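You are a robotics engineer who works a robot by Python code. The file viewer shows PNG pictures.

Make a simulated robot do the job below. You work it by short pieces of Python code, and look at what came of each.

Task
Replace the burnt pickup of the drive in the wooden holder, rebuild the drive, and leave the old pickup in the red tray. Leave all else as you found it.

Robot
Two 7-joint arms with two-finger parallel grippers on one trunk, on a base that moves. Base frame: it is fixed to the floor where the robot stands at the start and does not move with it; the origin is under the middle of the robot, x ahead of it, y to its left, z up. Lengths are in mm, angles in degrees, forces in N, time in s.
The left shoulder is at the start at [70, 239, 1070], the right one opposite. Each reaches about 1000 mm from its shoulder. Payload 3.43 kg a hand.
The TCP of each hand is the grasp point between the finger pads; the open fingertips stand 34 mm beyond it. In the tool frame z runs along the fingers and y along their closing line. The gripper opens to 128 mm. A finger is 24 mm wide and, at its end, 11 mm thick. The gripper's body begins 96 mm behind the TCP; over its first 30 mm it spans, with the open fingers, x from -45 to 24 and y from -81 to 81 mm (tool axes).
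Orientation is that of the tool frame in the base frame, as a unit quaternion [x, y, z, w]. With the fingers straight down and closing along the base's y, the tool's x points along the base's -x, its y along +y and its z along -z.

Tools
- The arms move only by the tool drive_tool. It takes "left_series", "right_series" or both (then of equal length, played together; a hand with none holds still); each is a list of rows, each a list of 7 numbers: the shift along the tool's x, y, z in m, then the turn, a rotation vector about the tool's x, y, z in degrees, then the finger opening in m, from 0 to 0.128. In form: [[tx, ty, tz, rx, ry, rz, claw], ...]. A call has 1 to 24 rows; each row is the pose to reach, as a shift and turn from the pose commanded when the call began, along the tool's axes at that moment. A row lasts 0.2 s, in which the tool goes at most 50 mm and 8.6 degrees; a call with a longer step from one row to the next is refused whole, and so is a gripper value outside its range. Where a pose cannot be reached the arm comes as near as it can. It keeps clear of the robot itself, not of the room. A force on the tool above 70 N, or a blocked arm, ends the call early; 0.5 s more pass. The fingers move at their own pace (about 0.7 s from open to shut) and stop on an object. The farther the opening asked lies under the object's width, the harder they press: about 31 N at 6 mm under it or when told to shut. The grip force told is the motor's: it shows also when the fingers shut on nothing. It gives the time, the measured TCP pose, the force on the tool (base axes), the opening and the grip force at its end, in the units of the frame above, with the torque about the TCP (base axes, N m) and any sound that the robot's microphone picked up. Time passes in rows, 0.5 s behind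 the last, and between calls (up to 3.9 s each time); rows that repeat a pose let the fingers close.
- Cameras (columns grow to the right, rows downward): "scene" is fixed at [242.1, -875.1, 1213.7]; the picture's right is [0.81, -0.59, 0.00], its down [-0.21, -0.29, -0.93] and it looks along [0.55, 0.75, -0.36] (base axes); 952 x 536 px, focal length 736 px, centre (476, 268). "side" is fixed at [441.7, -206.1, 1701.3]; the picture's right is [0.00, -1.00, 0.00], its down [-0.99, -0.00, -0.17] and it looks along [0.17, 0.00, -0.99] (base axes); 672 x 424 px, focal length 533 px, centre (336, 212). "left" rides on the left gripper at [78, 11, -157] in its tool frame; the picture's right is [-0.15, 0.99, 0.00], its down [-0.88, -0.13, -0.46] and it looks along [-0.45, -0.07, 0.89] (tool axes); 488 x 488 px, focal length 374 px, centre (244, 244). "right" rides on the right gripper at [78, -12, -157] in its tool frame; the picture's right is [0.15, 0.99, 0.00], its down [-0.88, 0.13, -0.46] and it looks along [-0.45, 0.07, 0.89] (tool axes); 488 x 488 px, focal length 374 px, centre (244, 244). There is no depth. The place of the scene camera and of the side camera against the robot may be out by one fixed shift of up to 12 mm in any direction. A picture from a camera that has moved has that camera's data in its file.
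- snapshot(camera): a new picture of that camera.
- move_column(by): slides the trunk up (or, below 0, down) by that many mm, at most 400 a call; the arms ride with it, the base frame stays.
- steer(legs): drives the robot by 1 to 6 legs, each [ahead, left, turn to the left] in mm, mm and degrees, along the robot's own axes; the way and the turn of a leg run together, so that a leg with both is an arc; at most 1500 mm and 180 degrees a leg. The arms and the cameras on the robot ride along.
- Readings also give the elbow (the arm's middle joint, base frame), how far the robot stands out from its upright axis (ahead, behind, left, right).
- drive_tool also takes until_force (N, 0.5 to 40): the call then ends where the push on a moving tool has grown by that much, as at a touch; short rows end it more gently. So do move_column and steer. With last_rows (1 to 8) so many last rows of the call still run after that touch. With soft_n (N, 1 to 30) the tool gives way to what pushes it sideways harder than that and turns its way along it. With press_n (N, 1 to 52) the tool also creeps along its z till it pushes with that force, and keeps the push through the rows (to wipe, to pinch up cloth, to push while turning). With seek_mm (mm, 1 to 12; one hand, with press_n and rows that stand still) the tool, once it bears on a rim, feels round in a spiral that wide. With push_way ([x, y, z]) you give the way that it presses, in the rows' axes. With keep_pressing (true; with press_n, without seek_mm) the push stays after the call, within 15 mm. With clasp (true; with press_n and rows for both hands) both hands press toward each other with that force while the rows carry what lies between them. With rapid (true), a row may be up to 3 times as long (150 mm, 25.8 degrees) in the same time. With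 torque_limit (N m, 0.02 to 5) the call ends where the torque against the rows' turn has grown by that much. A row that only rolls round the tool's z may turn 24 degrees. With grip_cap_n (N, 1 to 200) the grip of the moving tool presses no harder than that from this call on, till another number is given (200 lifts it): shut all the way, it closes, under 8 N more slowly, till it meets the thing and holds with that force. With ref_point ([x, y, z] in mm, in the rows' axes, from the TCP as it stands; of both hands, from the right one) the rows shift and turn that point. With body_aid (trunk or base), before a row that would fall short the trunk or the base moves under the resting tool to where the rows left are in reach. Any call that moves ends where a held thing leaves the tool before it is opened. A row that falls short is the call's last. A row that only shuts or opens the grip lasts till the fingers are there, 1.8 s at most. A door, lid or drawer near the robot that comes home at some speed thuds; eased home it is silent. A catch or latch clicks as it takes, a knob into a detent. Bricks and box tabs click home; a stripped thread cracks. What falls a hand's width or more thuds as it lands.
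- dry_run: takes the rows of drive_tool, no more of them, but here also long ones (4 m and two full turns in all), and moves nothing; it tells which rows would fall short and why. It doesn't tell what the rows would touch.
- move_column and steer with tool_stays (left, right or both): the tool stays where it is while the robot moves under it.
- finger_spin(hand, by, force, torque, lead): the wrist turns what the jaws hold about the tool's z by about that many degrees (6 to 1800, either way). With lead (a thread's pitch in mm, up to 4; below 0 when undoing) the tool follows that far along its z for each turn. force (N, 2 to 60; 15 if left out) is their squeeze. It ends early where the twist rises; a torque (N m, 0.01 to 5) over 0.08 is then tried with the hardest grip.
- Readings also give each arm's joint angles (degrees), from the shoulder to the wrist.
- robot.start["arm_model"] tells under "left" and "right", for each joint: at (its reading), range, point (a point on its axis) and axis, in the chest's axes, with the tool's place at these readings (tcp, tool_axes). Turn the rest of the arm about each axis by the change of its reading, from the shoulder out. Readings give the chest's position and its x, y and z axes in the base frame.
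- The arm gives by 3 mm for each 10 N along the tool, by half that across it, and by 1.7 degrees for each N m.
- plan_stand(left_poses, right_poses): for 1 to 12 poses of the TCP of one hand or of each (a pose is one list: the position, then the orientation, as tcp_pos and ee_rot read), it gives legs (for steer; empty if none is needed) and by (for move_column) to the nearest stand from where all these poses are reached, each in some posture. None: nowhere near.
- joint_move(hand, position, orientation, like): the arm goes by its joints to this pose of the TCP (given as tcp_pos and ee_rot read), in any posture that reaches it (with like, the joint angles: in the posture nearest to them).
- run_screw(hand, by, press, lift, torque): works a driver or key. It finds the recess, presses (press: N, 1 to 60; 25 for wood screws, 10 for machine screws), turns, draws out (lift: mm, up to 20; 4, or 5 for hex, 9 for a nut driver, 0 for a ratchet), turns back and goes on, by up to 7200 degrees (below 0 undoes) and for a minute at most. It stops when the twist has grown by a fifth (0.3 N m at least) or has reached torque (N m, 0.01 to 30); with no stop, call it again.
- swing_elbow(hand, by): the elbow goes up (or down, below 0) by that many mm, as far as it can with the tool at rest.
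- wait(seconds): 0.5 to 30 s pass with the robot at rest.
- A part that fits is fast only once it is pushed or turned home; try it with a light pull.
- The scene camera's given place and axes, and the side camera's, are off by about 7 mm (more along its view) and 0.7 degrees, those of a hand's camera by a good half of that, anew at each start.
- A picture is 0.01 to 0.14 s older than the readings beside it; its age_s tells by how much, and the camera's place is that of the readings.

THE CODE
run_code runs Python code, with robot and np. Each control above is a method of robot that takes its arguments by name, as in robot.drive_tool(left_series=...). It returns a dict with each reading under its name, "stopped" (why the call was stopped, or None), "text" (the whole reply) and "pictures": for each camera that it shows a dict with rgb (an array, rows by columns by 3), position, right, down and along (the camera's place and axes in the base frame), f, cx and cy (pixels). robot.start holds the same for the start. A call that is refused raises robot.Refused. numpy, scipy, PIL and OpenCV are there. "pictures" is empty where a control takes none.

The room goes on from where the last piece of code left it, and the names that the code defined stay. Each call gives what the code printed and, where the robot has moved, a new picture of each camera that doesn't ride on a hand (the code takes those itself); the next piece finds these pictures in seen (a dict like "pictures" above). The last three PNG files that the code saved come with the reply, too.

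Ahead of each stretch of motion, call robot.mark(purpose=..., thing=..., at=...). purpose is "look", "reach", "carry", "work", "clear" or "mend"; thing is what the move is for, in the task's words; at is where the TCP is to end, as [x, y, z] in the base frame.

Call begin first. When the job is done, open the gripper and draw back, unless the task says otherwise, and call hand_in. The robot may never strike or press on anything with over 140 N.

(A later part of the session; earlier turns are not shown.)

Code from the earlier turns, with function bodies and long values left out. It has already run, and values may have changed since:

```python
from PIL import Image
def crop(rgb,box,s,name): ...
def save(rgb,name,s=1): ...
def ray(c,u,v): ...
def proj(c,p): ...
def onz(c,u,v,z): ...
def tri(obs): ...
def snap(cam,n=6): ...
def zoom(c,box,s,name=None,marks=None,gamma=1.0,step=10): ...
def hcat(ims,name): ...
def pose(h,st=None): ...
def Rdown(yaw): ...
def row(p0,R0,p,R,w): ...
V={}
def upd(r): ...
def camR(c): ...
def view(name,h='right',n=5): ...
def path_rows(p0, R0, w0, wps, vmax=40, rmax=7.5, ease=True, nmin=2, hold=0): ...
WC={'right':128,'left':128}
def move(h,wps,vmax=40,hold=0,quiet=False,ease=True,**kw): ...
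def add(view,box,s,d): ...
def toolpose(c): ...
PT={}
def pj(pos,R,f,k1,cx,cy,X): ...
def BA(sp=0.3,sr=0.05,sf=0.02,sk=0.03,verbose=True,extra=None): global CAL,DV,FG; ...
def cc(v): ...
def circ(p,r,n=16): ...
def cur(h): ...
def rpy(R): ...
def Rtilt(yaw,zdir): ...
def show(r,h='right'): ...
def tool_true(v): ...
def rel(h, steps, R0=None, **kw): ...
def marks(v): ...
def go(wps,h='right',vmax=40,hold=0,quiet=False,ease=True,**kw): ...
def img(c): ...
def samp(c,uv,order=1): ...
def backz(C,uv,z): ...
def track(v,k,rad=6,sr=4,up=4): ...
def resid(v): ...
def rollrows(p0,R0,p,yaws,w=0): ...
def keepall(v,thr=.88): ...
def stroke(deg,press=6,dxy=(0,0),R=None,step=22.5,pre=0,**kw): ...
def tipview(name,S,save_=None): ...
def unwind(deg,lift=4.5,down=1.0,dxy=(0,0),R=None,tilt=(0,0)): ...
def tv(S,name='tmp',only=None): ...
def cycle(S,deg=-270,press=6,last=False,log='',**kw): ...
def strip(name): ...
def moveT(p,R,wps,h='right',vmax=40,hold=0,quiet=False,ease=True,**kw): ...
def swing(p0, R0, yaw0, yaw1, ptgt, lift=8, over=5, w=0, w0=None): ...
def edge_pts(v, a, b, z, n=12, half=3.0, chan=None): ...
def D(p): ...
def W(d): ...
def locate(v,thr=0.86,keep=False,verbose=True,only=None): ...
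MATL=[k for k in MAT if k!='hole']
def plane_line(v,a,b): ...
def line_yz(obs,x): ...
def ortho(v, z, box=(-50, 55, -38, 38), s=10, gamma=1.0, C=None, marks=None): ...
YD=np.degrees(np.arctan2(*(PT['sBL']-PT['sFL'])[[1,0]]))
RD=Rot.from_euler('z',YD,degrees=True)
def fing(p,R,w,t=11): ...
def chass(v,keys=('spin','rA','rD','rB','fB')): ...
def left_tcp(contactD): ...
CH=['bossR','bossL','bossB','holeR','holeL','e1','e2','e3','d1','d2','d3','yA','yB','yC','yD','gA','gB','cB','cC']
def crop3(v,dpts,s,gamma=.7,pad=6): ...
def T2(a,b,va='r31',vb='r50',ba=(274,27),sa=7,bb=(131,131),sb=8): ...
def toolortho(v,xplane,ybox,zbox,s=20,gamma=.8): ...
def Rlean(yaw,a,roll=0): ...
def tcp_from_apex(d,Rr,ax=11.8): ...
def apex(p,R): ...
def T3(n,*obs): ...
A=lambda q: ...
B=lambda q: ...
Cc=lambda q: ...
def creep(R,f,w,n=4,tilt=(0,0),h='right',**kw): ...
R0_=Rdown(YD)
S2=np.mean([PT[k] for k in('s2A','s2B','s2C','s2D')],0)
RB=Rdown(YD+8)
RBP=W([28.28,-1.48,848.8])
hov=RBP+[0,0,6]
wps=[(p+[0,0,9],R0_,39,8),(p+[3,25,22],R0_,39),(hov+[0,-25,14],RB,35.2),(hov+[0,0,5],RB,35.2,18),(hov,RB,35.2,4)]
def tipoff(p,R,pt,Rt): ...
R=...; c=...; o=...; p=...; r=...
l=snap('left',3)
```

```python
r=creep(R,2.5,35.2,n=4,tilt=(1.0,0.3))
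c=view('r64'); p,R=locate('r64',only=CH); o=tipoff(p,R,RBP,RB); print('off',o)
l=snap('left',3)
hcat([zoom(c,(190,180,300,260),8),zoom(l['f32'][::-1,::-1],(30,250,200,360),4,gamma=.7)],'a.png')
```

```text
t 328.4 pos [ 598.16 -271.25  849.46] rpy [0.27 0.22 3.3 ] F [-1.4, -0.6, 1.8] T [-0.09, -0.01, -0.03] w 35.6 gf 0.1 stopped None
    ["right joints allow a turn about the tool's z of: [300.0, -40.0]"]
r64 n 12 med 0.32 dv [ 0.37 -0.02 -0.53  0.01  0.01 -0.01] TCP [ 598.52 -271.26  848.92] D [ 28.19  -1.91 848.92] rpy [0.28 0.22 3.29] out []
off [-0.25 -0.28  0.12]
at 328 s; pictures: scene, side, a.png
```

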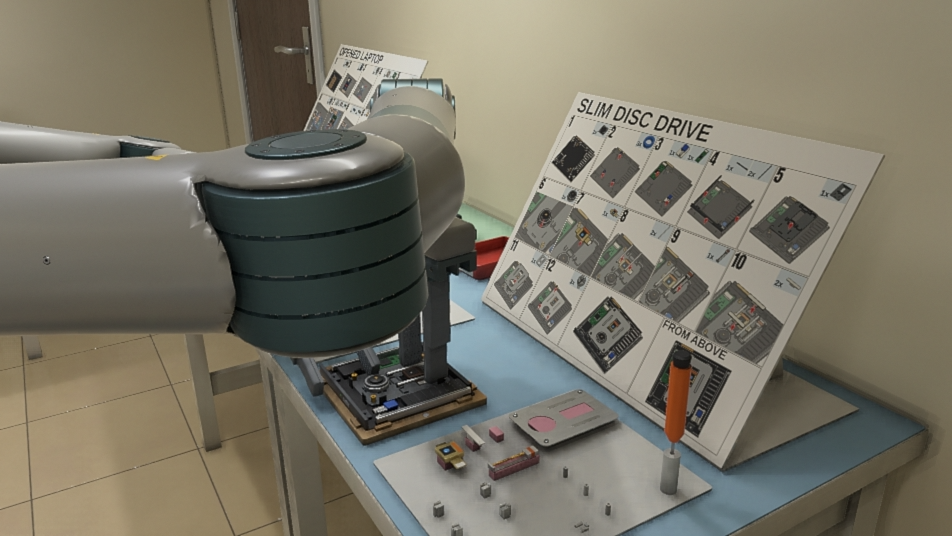

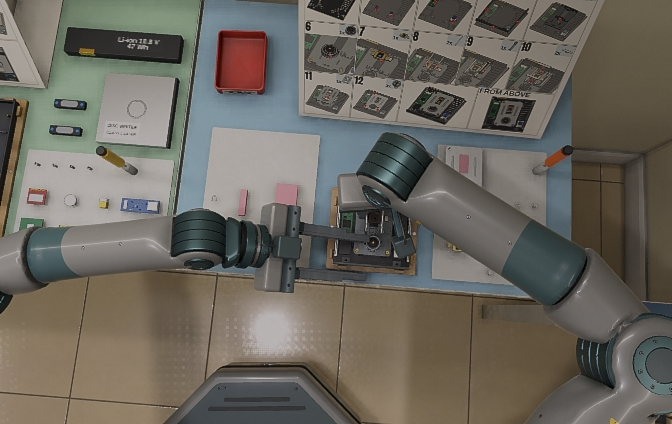

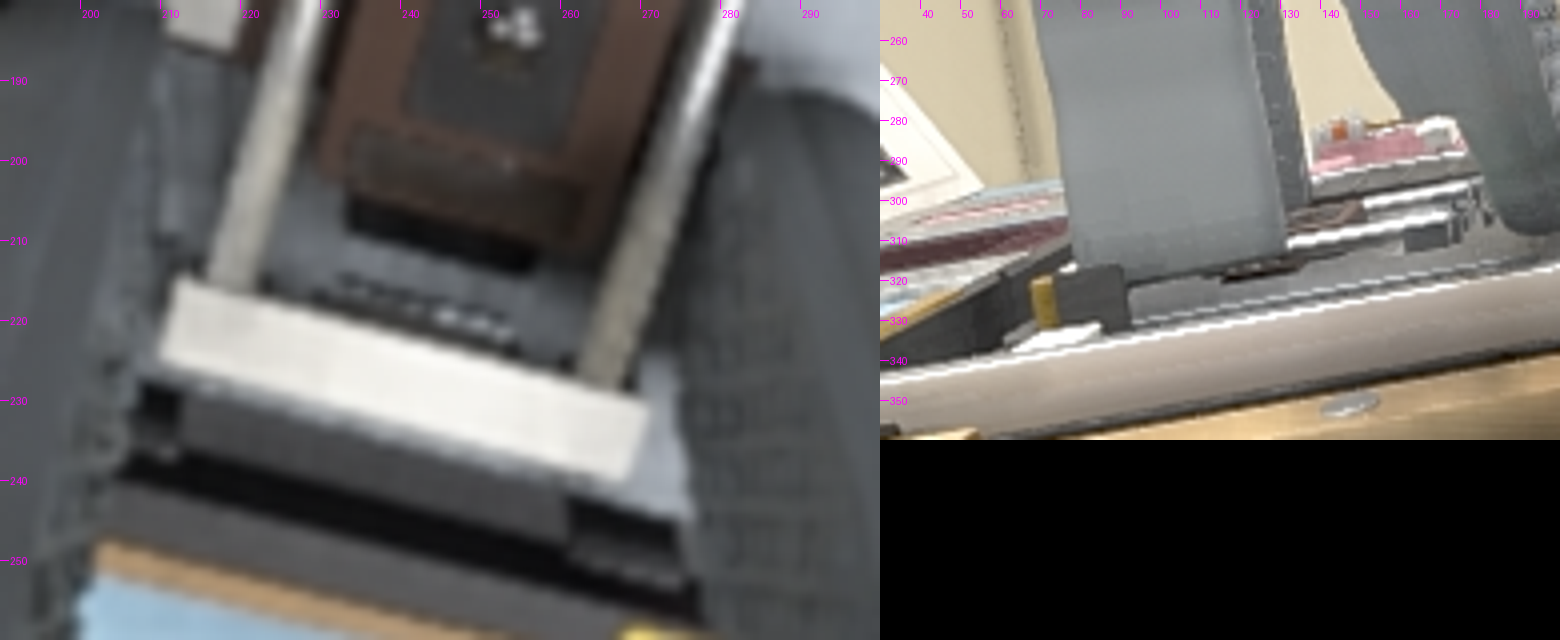

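```python
r=rel('right',[([0,0,0],0)]*5,R0=R,grip_cap_n=13)
c=view('rb_seat'); p,R=locate('rb_seat',only=CH); chass('rb_seat'); print('off',tipoff(p,R,RBP,RB),r.get('right_mean force'))
zoom(c,(190,180,300,260),8,'a.png')
```

```text
t 330.8 pos [ 599.26 -270.27  848.92] rpy [0.47 0.21 2.94] F [0.2, 1.2, 3.3] T [0.03, -0.01, -0.31] w 33.0 gf 11.2 stopped None
    ["right joints allow a turn about the tool's z of: [300.0, -40.0]"]
rb_seat n 12 med 0.25 dv [ 0.22 -0.4   0.14 -0.    0.02 -0.13] TCP [ 599.48 -270.84  849.04] D [ 29.11  -1.41 849.04] rpy [0.47 0.22 2.8 ] out []
   chassis: spin [-0.42  0.34] rB [ 1.07 -0.51]
off [0.66 0.33 0.24] [-0.31, 1.19, 2.7]
at 331 s; pictures: scene, side, a.png
```

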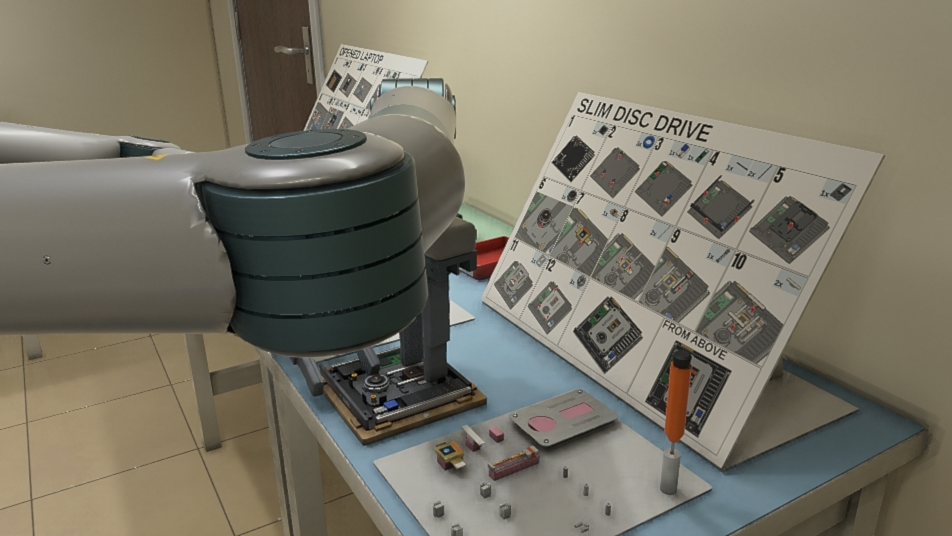

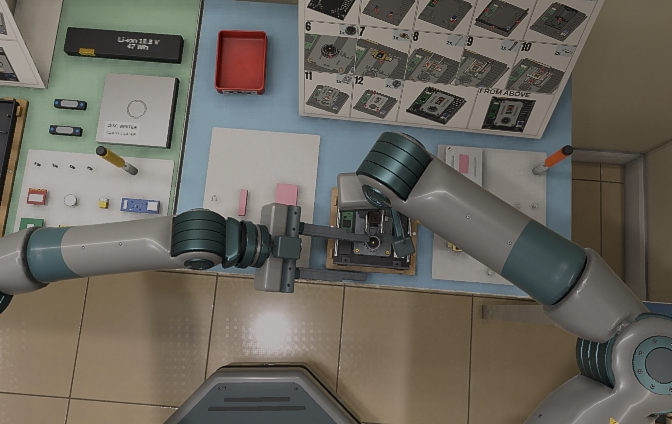

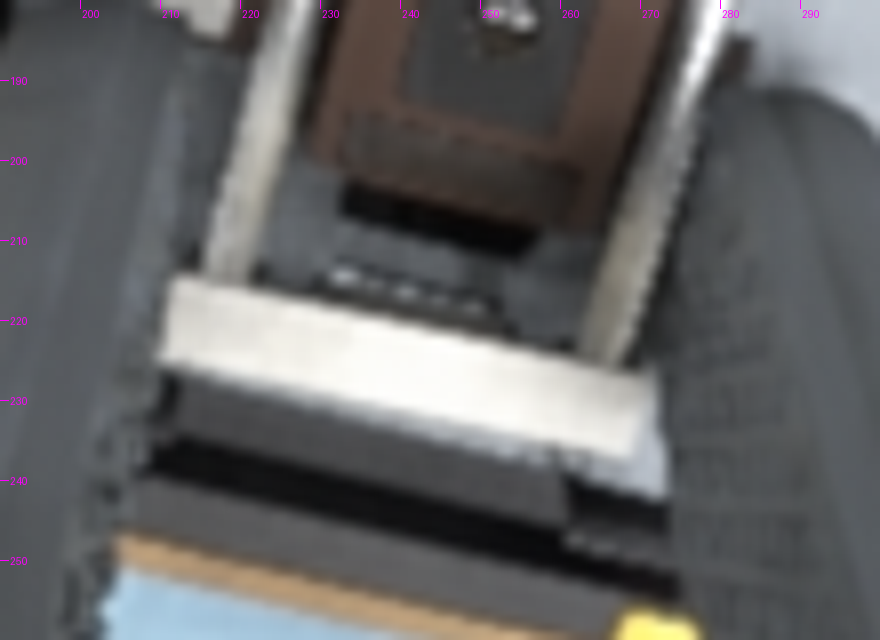

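```python
robot.mark(purpose='mend',thing='rear clamp bar',at=list(RBP+[3.6,0,1]))
RB2=Rlean(YD+8,-6)
apx=RBP+RB.apply([-12,0,34])
RBP2=apx-RB2.apply([-12,0,34]); print(D(apx),D(RBP2))
p0_,R0c=tool_true('r64')
tg=RBP2+RD.apply([-0.7,-0.1,0.9])
rows=[row(p0_,R0c,p0_,R0c,36),row(p0_,R0c,(p0_+tg)/2+[0,0,.4],Rlean(YD+8,-3),36),row(p0_,R0c,tg,RB2,36),row(p0_,R0c,tg,RB2,36)]
r=upd(robot.drive_tool(right_series=rows)); WC['right']=36; show(r)
c=view('r65'); p,R=locate('r65',only=CH); chass('r65')
def apoff(p,R,pt,Rt,a=(-12,0,34)): return RD.inv().apply((p+R.apply(a))-(pt+Rt.apply(a)))
print('off',apoff(p,R,RBP2,RB2))
hcat([zoom(V['r62'],(190,130,310,260),6),zoom(c,(190,130,310,260),6)],'a.png')
```

```text
[ 40.16   0.19 814.8 ] [ 31.86  -0.98 849.87]
t 332.2 pos [ 602.03 -271.18  849.29] rpy [-0.1   5.85  3.21] F [-0.1, -0.9, 0.8] T [-0.04, 0.01, 0.0] w 35.5 gf 0.0 stopped None
    ["right joints allow a turn about the tool's z of: [300.0, -40.0]"]
r65 n 12 med 0.28 dv [-0.15  0.92  0.27  0.02  0.03 -0.02] TCP [ 601.81 -270.2   849.54] D [ 31.39  -0.58 849.54] rpy [-0.08  5.87  3.2 ] out []
   chassis: spin [-0.22  0.48] rD [4.52 1.19] rB [ 1.51 -0.06]
off [-0.4   0.36 -0.31]
at 332 s; pictures: scene, side, a.png
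```

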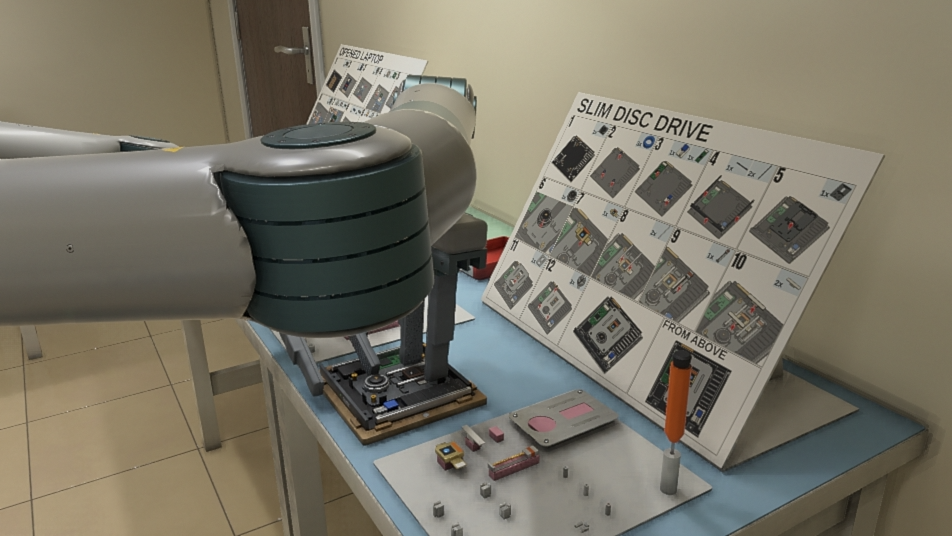

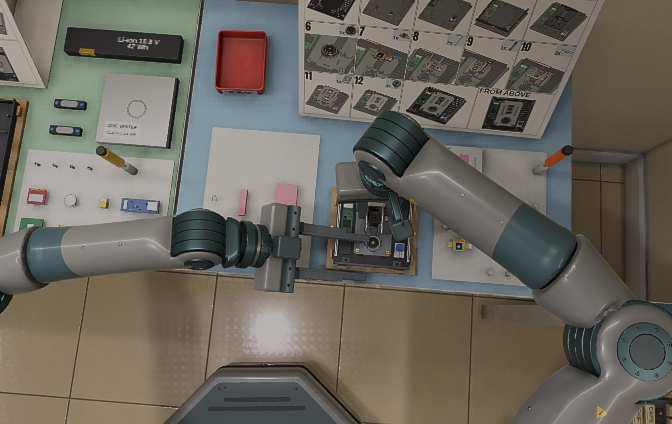

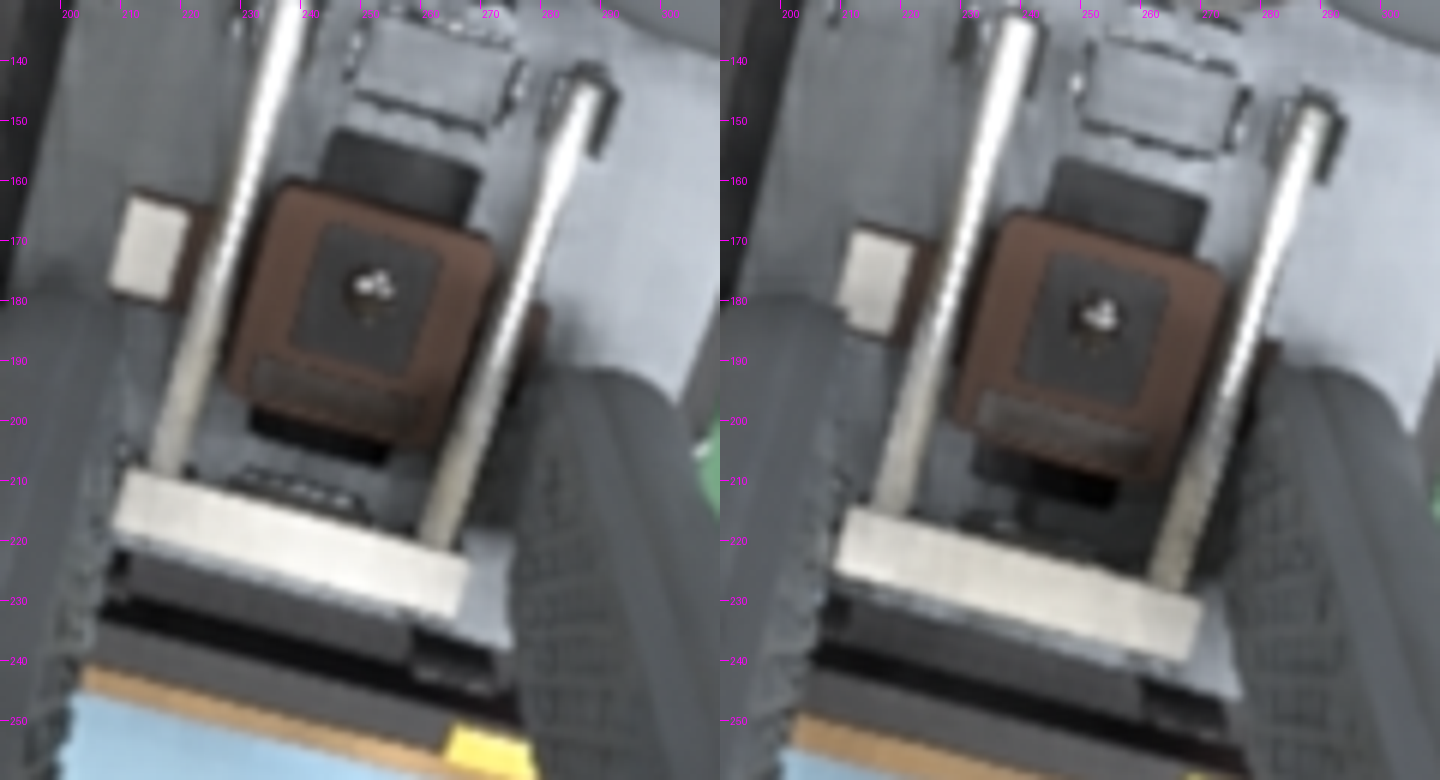

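```python
robot.mark(purpose='reach',thing='rear clamp bar',at=list(p))
r=rel('right',[([0,0,0],0)]*4,R0=R,grip_cap_n=13)
c=view('rb_seat'); p,R=locate('rb_seat',only=CH); chass('rb_seat'); print('off',apoff(p,R,RBP2,RB2),r.get('right_mean force'))
zoom(c,(190,180,300,260),8,'a.png')
```

```text
t 333.4 pos [ 600.99 -269.39  849.63] rpy [-0.2   5.7   3.14] F [1.5, -1.8, 0.2] T [-0.05, -0.11, -0.03] w 32.5 gf 11.5 stopped None
    ["right joints allow a turn about the tool's z of: [300.0, -40.0]"]
rb_seat n 12 med 0.2 dv [ 0.81 -1.07  0.12 -0.02  0.   -0.05] TCP [ 601.8  -270.57  849.74] D [ 31.4   -0.95 849.74] rpy [-0.22  5.7   3.08] out []
   chassis: spin [-0.32  0.31] rD [1.52 0.34] rB [ 0.96 -0.04]
off [-0.26 -0.09 -0.08] [1.18, -1.32, 1.47]
at 333 s; pictures: scene, side, a.png
```

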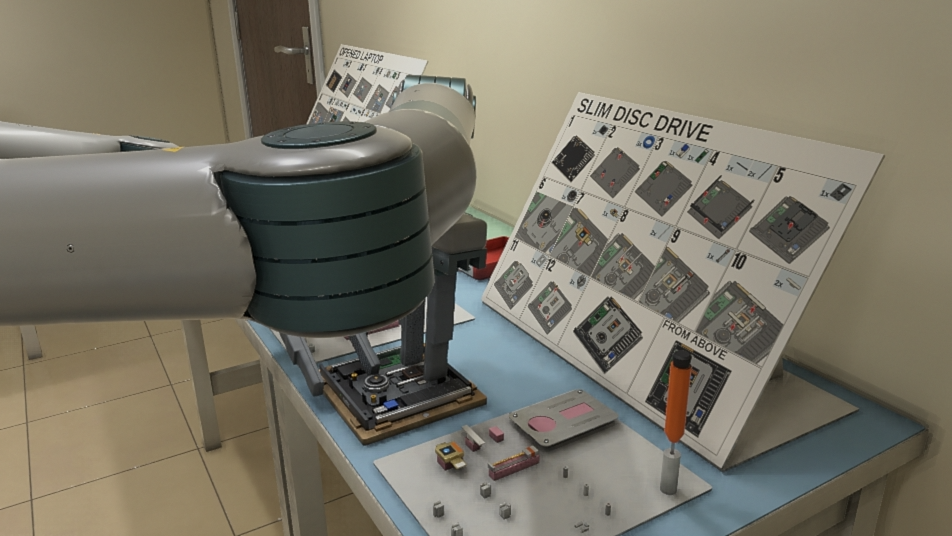

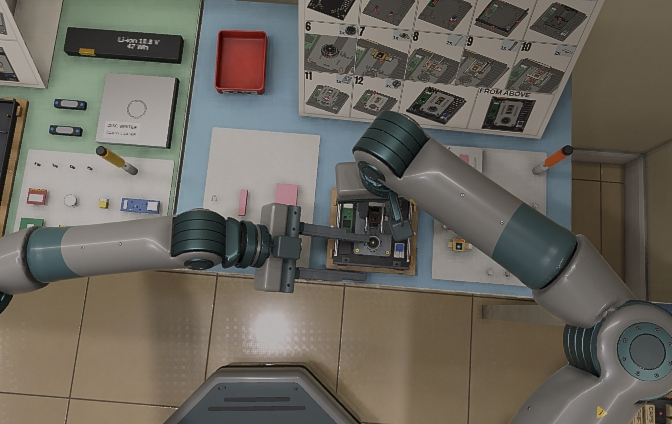

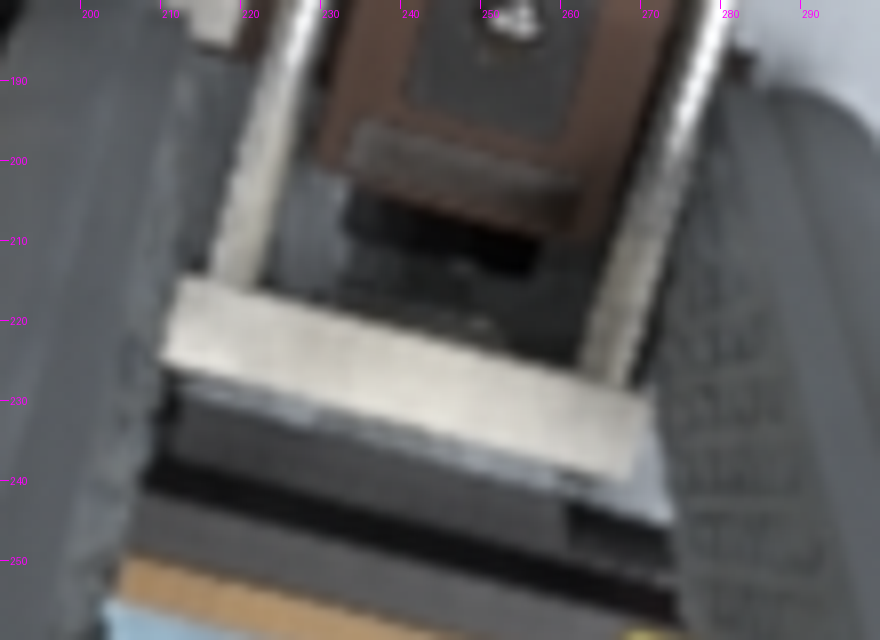

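```python
robot.mark(purpose='work',thing='rear clamp bar',at=list(p+[0,0,6]))
r=rel('right',[([0.3*min(z/2,1),-0.3*min(z/2,1),z],0) for z in (2,4,5.5)],R0=R,until_force=9)
c=view('r66'); p,R=locate('r66',only=CH); chass('r66'); print('off',apoff(p,R,RBP2,RB2))
l=snap('left',3)
hcat([zoom(c,(190,180,300,260),8),zoom(l['f32'][::-1,::-1],(30,250,200,360),4,gamma=.7)],'a.png')
```

```text
t 334.4 pos [ 603.54 -269.08  855.57] rpy [-0.08  5.78  3.14] F [0.3, 0.5, 0.0] T [-0.02, 0.0, 0.0] w 32.5 gf 10.8 stopped None
    ["right joints allow a turn about the tool's z of: [300.0, -40.0]", 'heard: pop']
r66 n 13 med 0.25 dv [-0.75 -0.89 -0.25 -0.03  0.04 -0.09] TCP [ 602.7  -270.14  855.27] D [ 32.27  -0.44 855.27] rpy [-0.11  5.82  3.05] out ['gA']
   chassis: spin [-0.21  0.23] rB [1.97 4.11]
off [0.52 0.47 5.43]
at 334 s; pictures: scene, side, a.png
```

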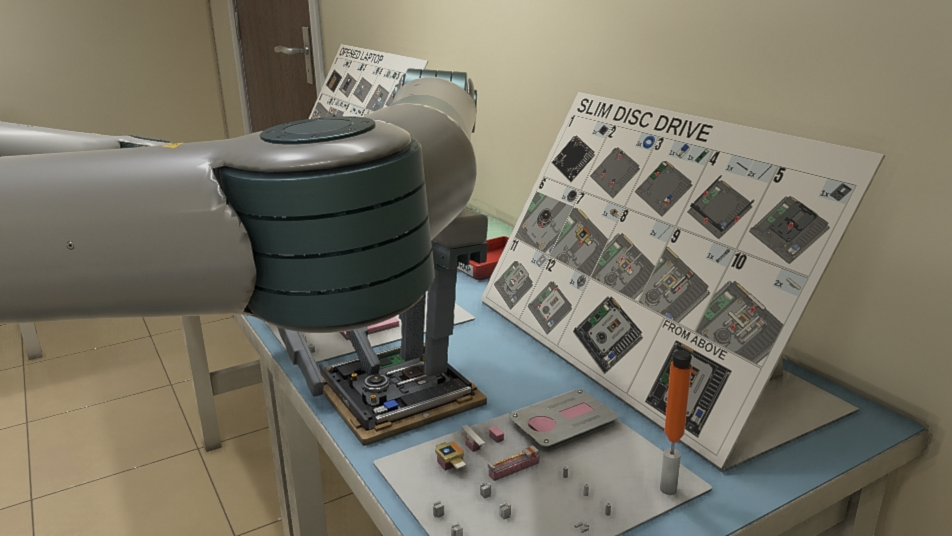

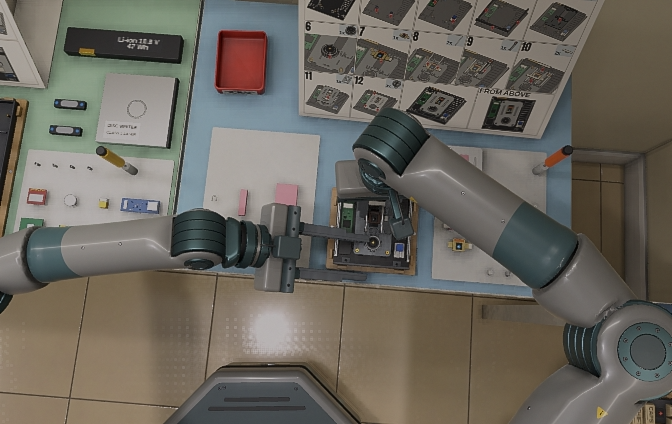

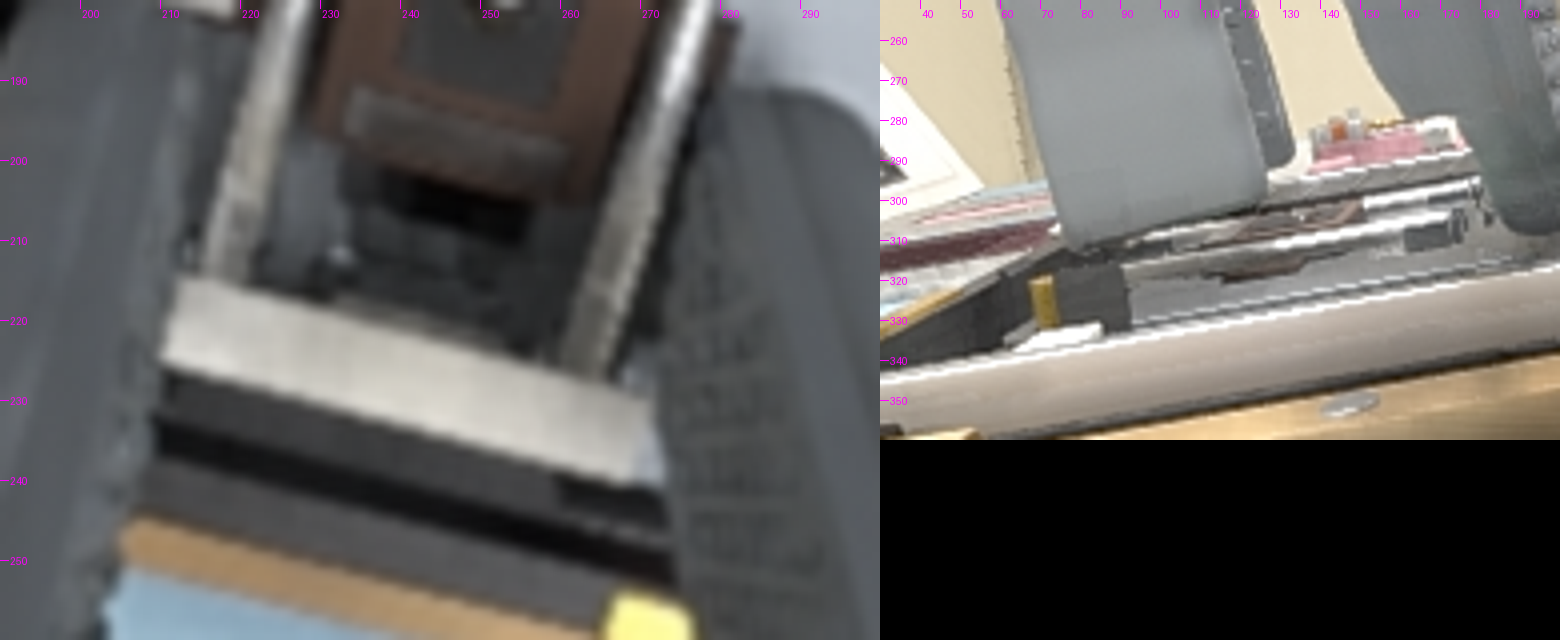

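```python
ps,Rs_=tool_true('rb_seat')
BARin=Rs_.inv().apply(W([39.25,-0.2,811.4])-ps)   # bar foot centre in the tool frame
RB3=Rlean(YD,-7.5)
tgt=S2+RD.apply([0.8,0,0.3])-RB3.apply(BARin); print(tgt)
robot.mark(purpose='carry',thing='rear clamp bar',at=list(tgt))
wps=[(p+[0,0,7],RB2,0,8),(p+[0,-20,15],RB2,0,25),(tgt+[1,25,20],RB3,0),(tgt+[1.5,0,9],RB3,0,20),(tgt+[1.5,0,4],RB3,0,6)]
r=moveT(p,R,wps,hold=1)
c=view('r67'); p,R=locate('r67',only=MATL); off=apoff(p,R,tgt,RB3,BARin); print('off',off)
zoom(c,(180,140,310,260),8,'a.png',gamma=1.2,marks=[proj(cc('r67'),PT[k]) for k in MATL])
```

```text
[ 591.42 -400.83  848.27]
t 336.5 pos [ 591.48 -403.03  849.46] rpy [ 0.22  7.4  -4.45] F [-0.5, -0.1, -0.2] T [0.0, -0.01, -0.03] w 32.5 gf 10.6 stopped None
    ["right joints allow a turn about the tool's z of: [310.0, -30.0]"]
r67 n 3 med 0.17 dv [ 0.91  0.72  1.6   0.   -0.03 -0.18] TCP [ 592.5  -402.47  851.09] D [  33.22 -133.17  851.09] rpy [ 0.23  7.37 -4.62] out []
off [ 1.3  -1.37  2.83]
at 336 s; pictures: scene, side, a.png
```

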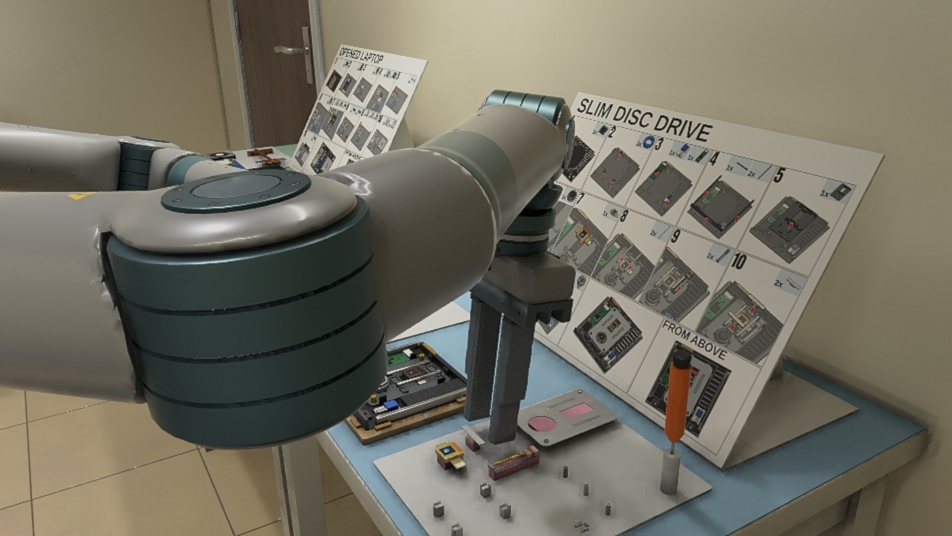

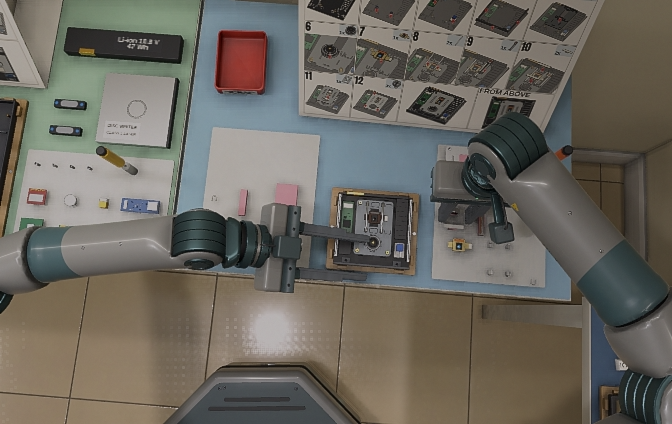

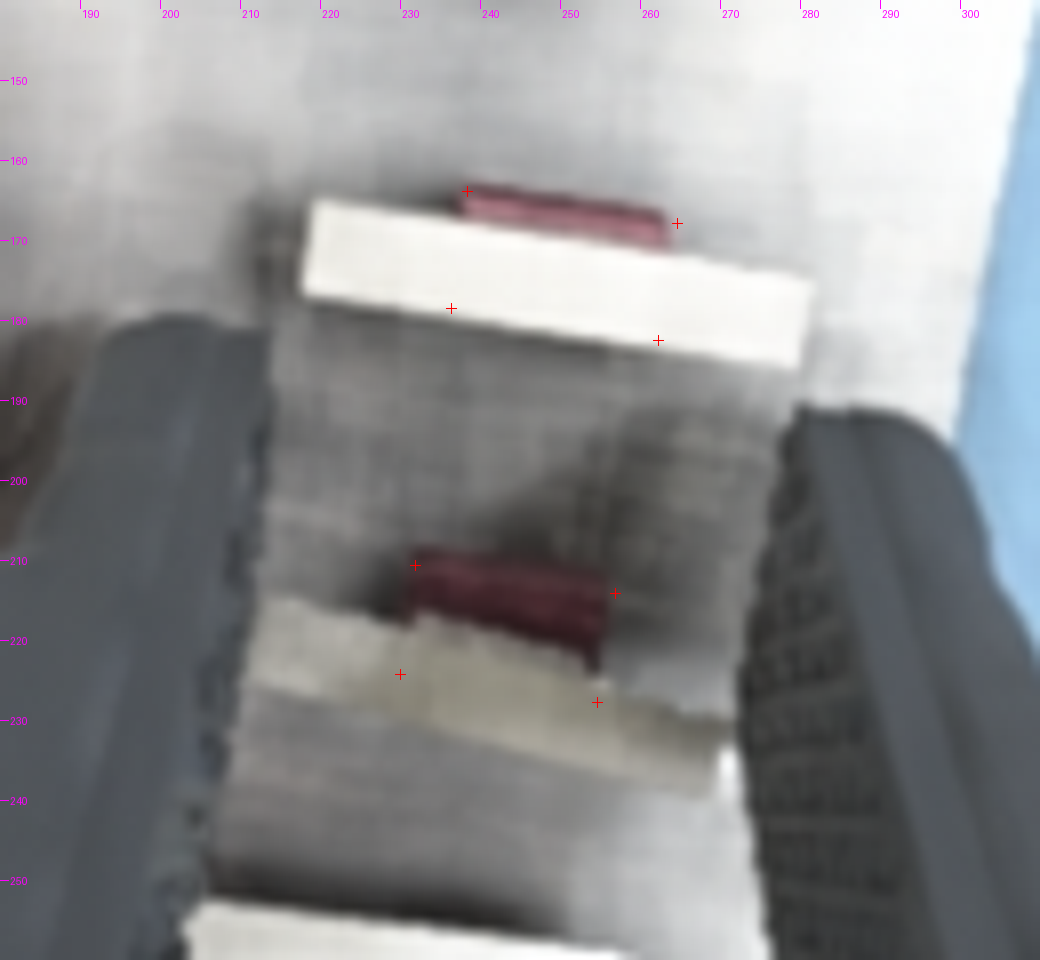

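```python
r=creep(R,2.5,0,n=6,tilt=(-0.42,0.38))
c=view('rb_pad'); p,R=locate('rb_pad',only=MATL); print('off',apoff(p,R,tgt,RB3,BARin), r.get('right_mean force'))
zoom(c,(180,140,310,260),8,'a.png',gamma=1.0,marks=[proj(cc('rb_pad'),PT[k]) for k in MATL])
```

```text
t 337.8 pos [ 591.04 -399.84  847.34] rpy [ 0.08  7.19 -4.44] F [0.7, -1.0, 2.7] T [-0.03, -0.04, -0.01] w 32.5 gf 11.8 stopped None
    ["right joints allow a turn about the tool's z of: [310.0, -30.0]"]
rb_pad n 3 med 0.12 dv [ 0.27 -0.6   1.02 -0.03 -0.02 -0.12] TCP [ 591.37 -400.65  848.37] D [  31.95 -131.44  848.37] rpy [ 0.06  7.18 -4.56] out []
off [0.15 0.25 0.13] [-0.06, -0.08, 0.59]
at 338 s; pictures: scene, side, a.png
```

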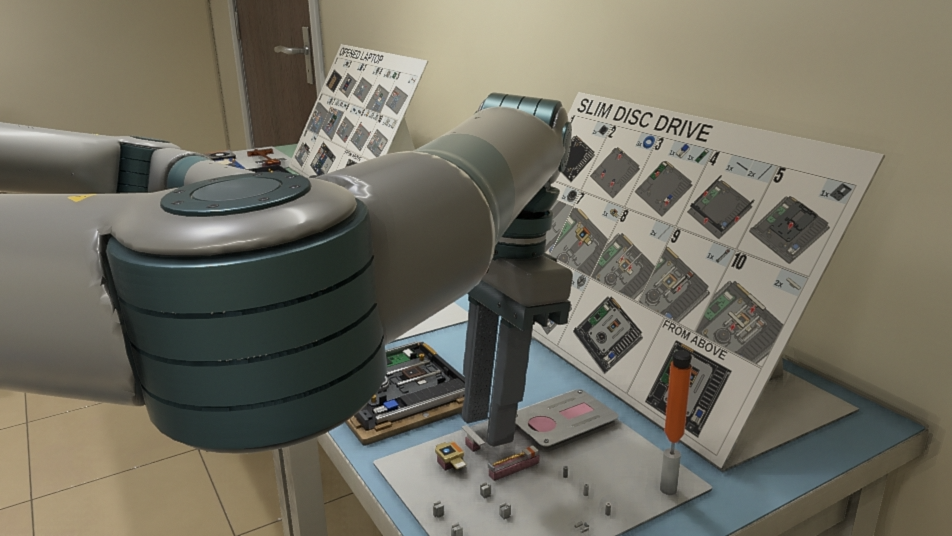

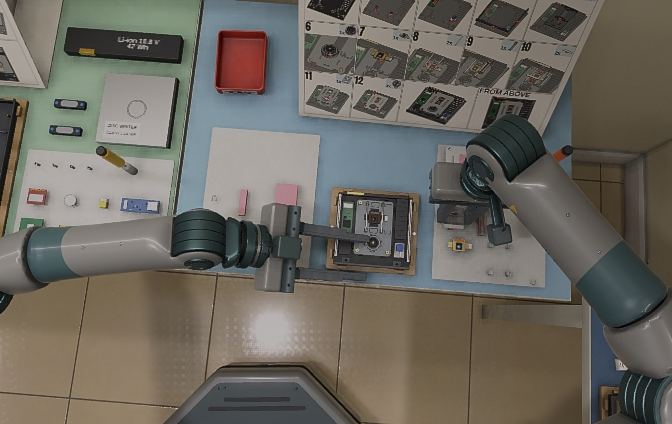

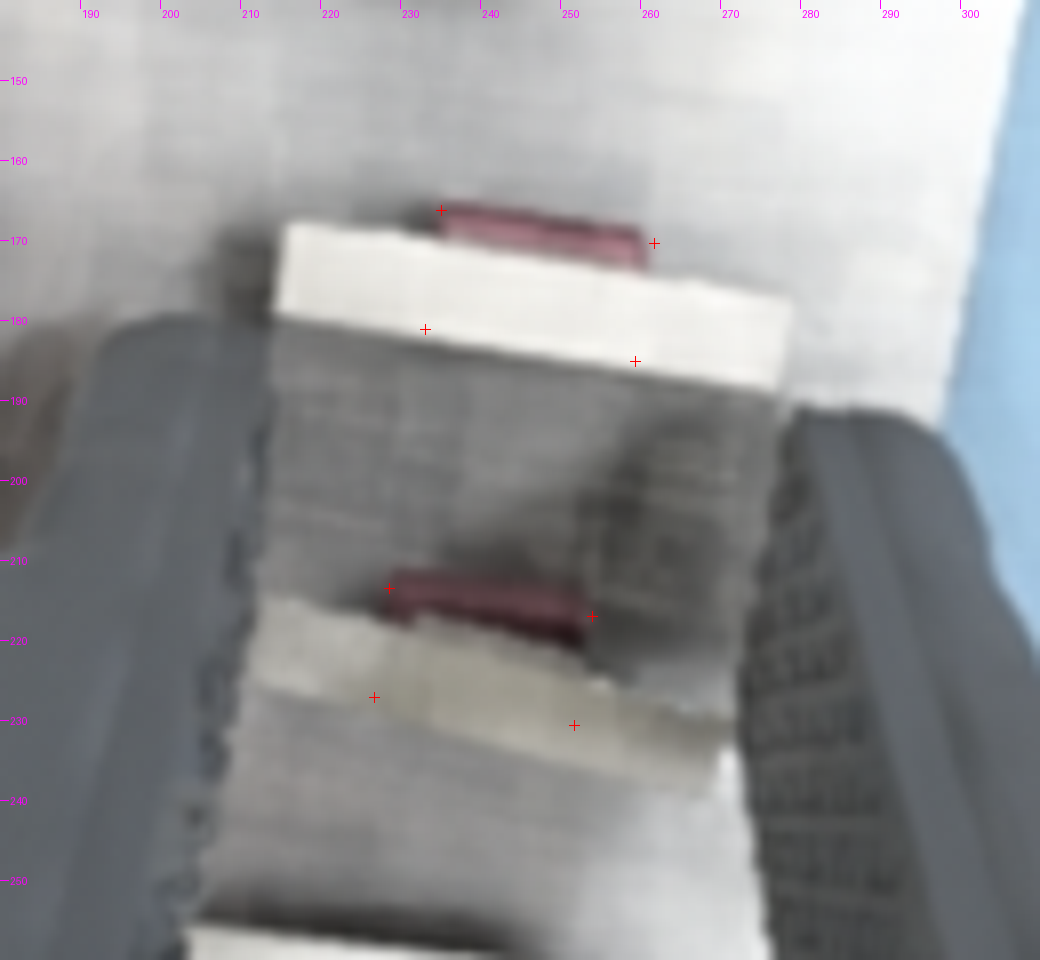

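```python
for z in (810,812,814):
    pass
rowsim=[]
for z in (809.5,811,812.5):
    a=[ortho(v,z,box=(-68,-4,-234,-188),s=9,gamma=1.6) for v in('r57','r61')]
    rowsim.append(a)
o=Image.new('RGB',(rowsim[0][0].width*3,rowsim[0][0].height*2))
for i,a in enumerate(rowsim):
    for j,b in enumerate(a): o.paste(b,(i*b.width,j*b.height))
o.save('a.png')
hcat([ortho('r61',814.7,box=(-14,50,-34,8),s=14,gamma=.9),ortho('r62',815.1,box=(-14,50,-34,20),s=14,gamma=.9)],'b.png')
l=snap('left',6); zoom(l['f32'][::-1,::-1],(55,280,195,340),11,'c.png',gamma=.7)
```

```text
at 338 s; pictures: a.png, b.png, c.png
```

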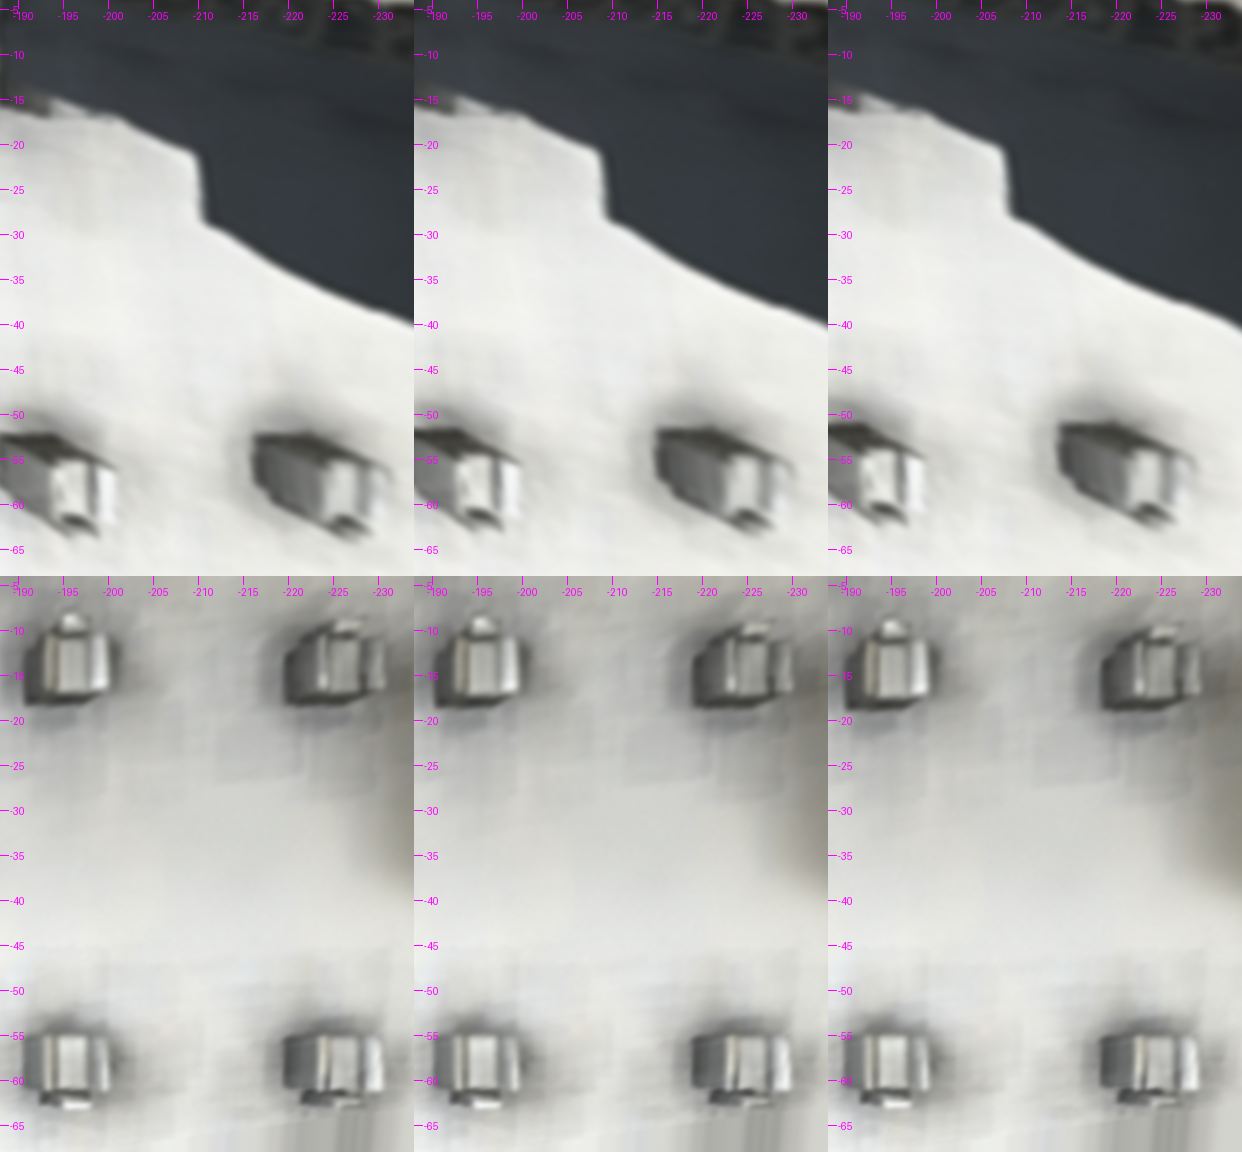

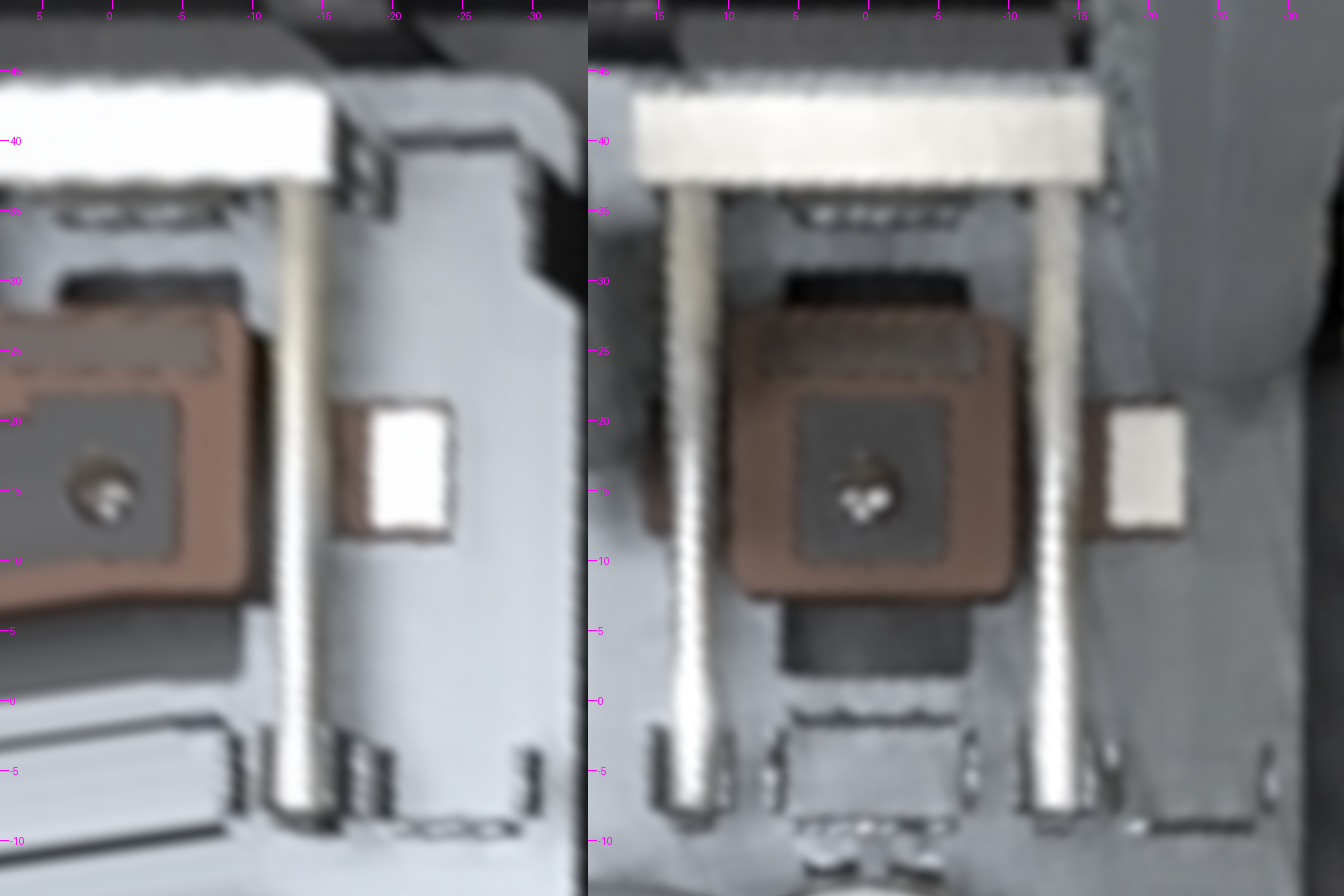

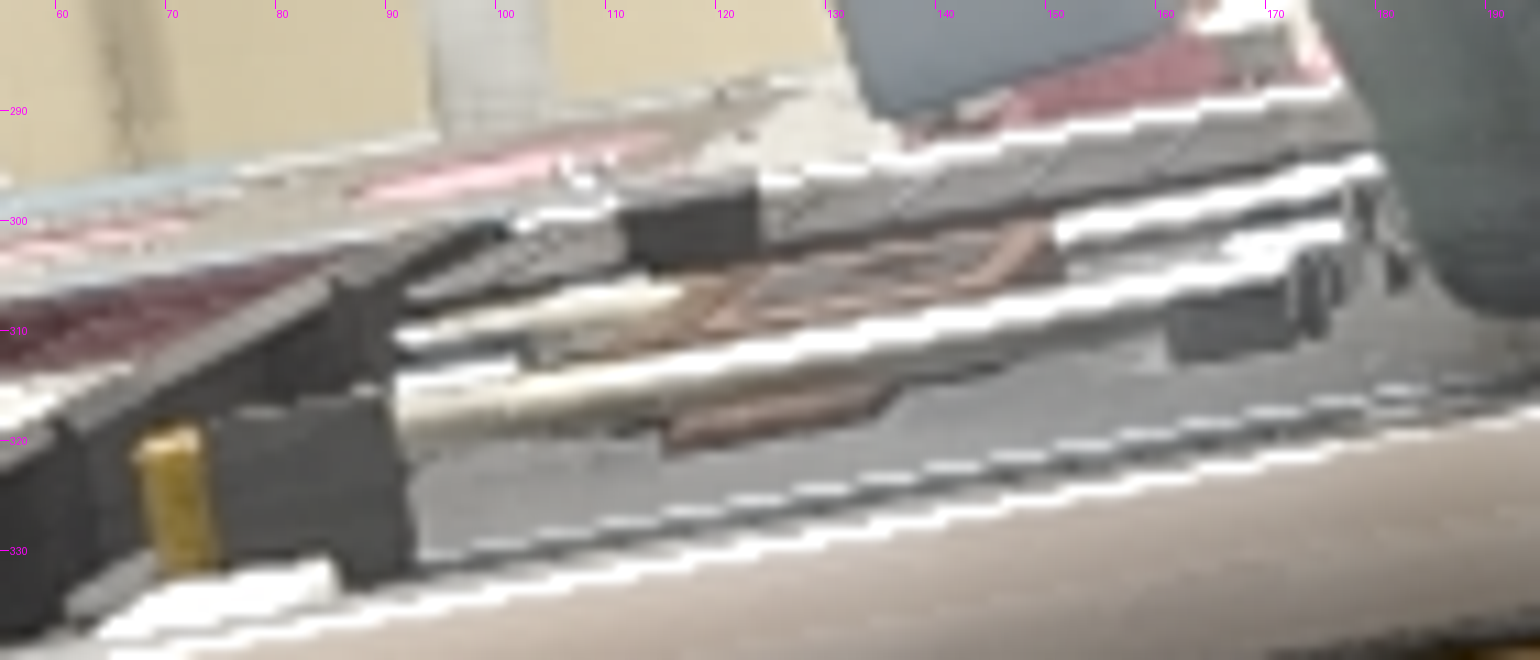

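```python
robot.mark(purpose='clear',thing='rear clamp bar',at=list(p+[0,0,12]))
r=rel('right',[([0,0,0],39)]*2,R0=R)
c=view('rb_rel',n=3); p,R=locate('rb_rel',only=MATL)
zoom(c,(180,140,310,260),7,'a.png',gamma=1.0)
RR_=Rlean(YD,33); AP=(12,0,34)
def tcpA(d,Rr=RR_): return W(d)-Rr.apply(AP)
RODR=tcpA([30.0,-13.2,812.6]); hov=RODR+[0,0,6.5]
robot.mark(purpose='reach',thing='right guide rod',at=list(RODR))
wps=[(p+[0.5,0,10],RB3,39,8),(p+[0,25,24],Rlean(YD,0),30),(hov+[0,-20,14],RR_,9),(hov+[0,0,5],RR_,9,18),(hov,RR_,9,4)]
rows=path_rows(p,R,39,wps,hold=1); print(len(rows)); print(robot.dry_run(right_series=rows)['text'])
```

```text
t 338.6 pos [ 590.2  -399.69  845.45] rpy [ 0.13  7.29 -4.53] F [0.5, -0.1, 0.1] T [0.0, -0.01, 0.01] w 39.4 gf 0.1 stopped None
    ["right joints allow a turn about the tool's z of: [310.0, -30.0]"]
rb_rel n 3 med 0.12 dv [ 0.49 -0.75  1.42 -0.03 -0.02 -0.07] TCP [ 590.76 -400.61  846.89] D [  31.34 -131.46  846.89] rpy [ 0.1   7.26 -4.6 ] out []
12
every row is in reach
at 339 s; pictures: scene, side, a.png
```

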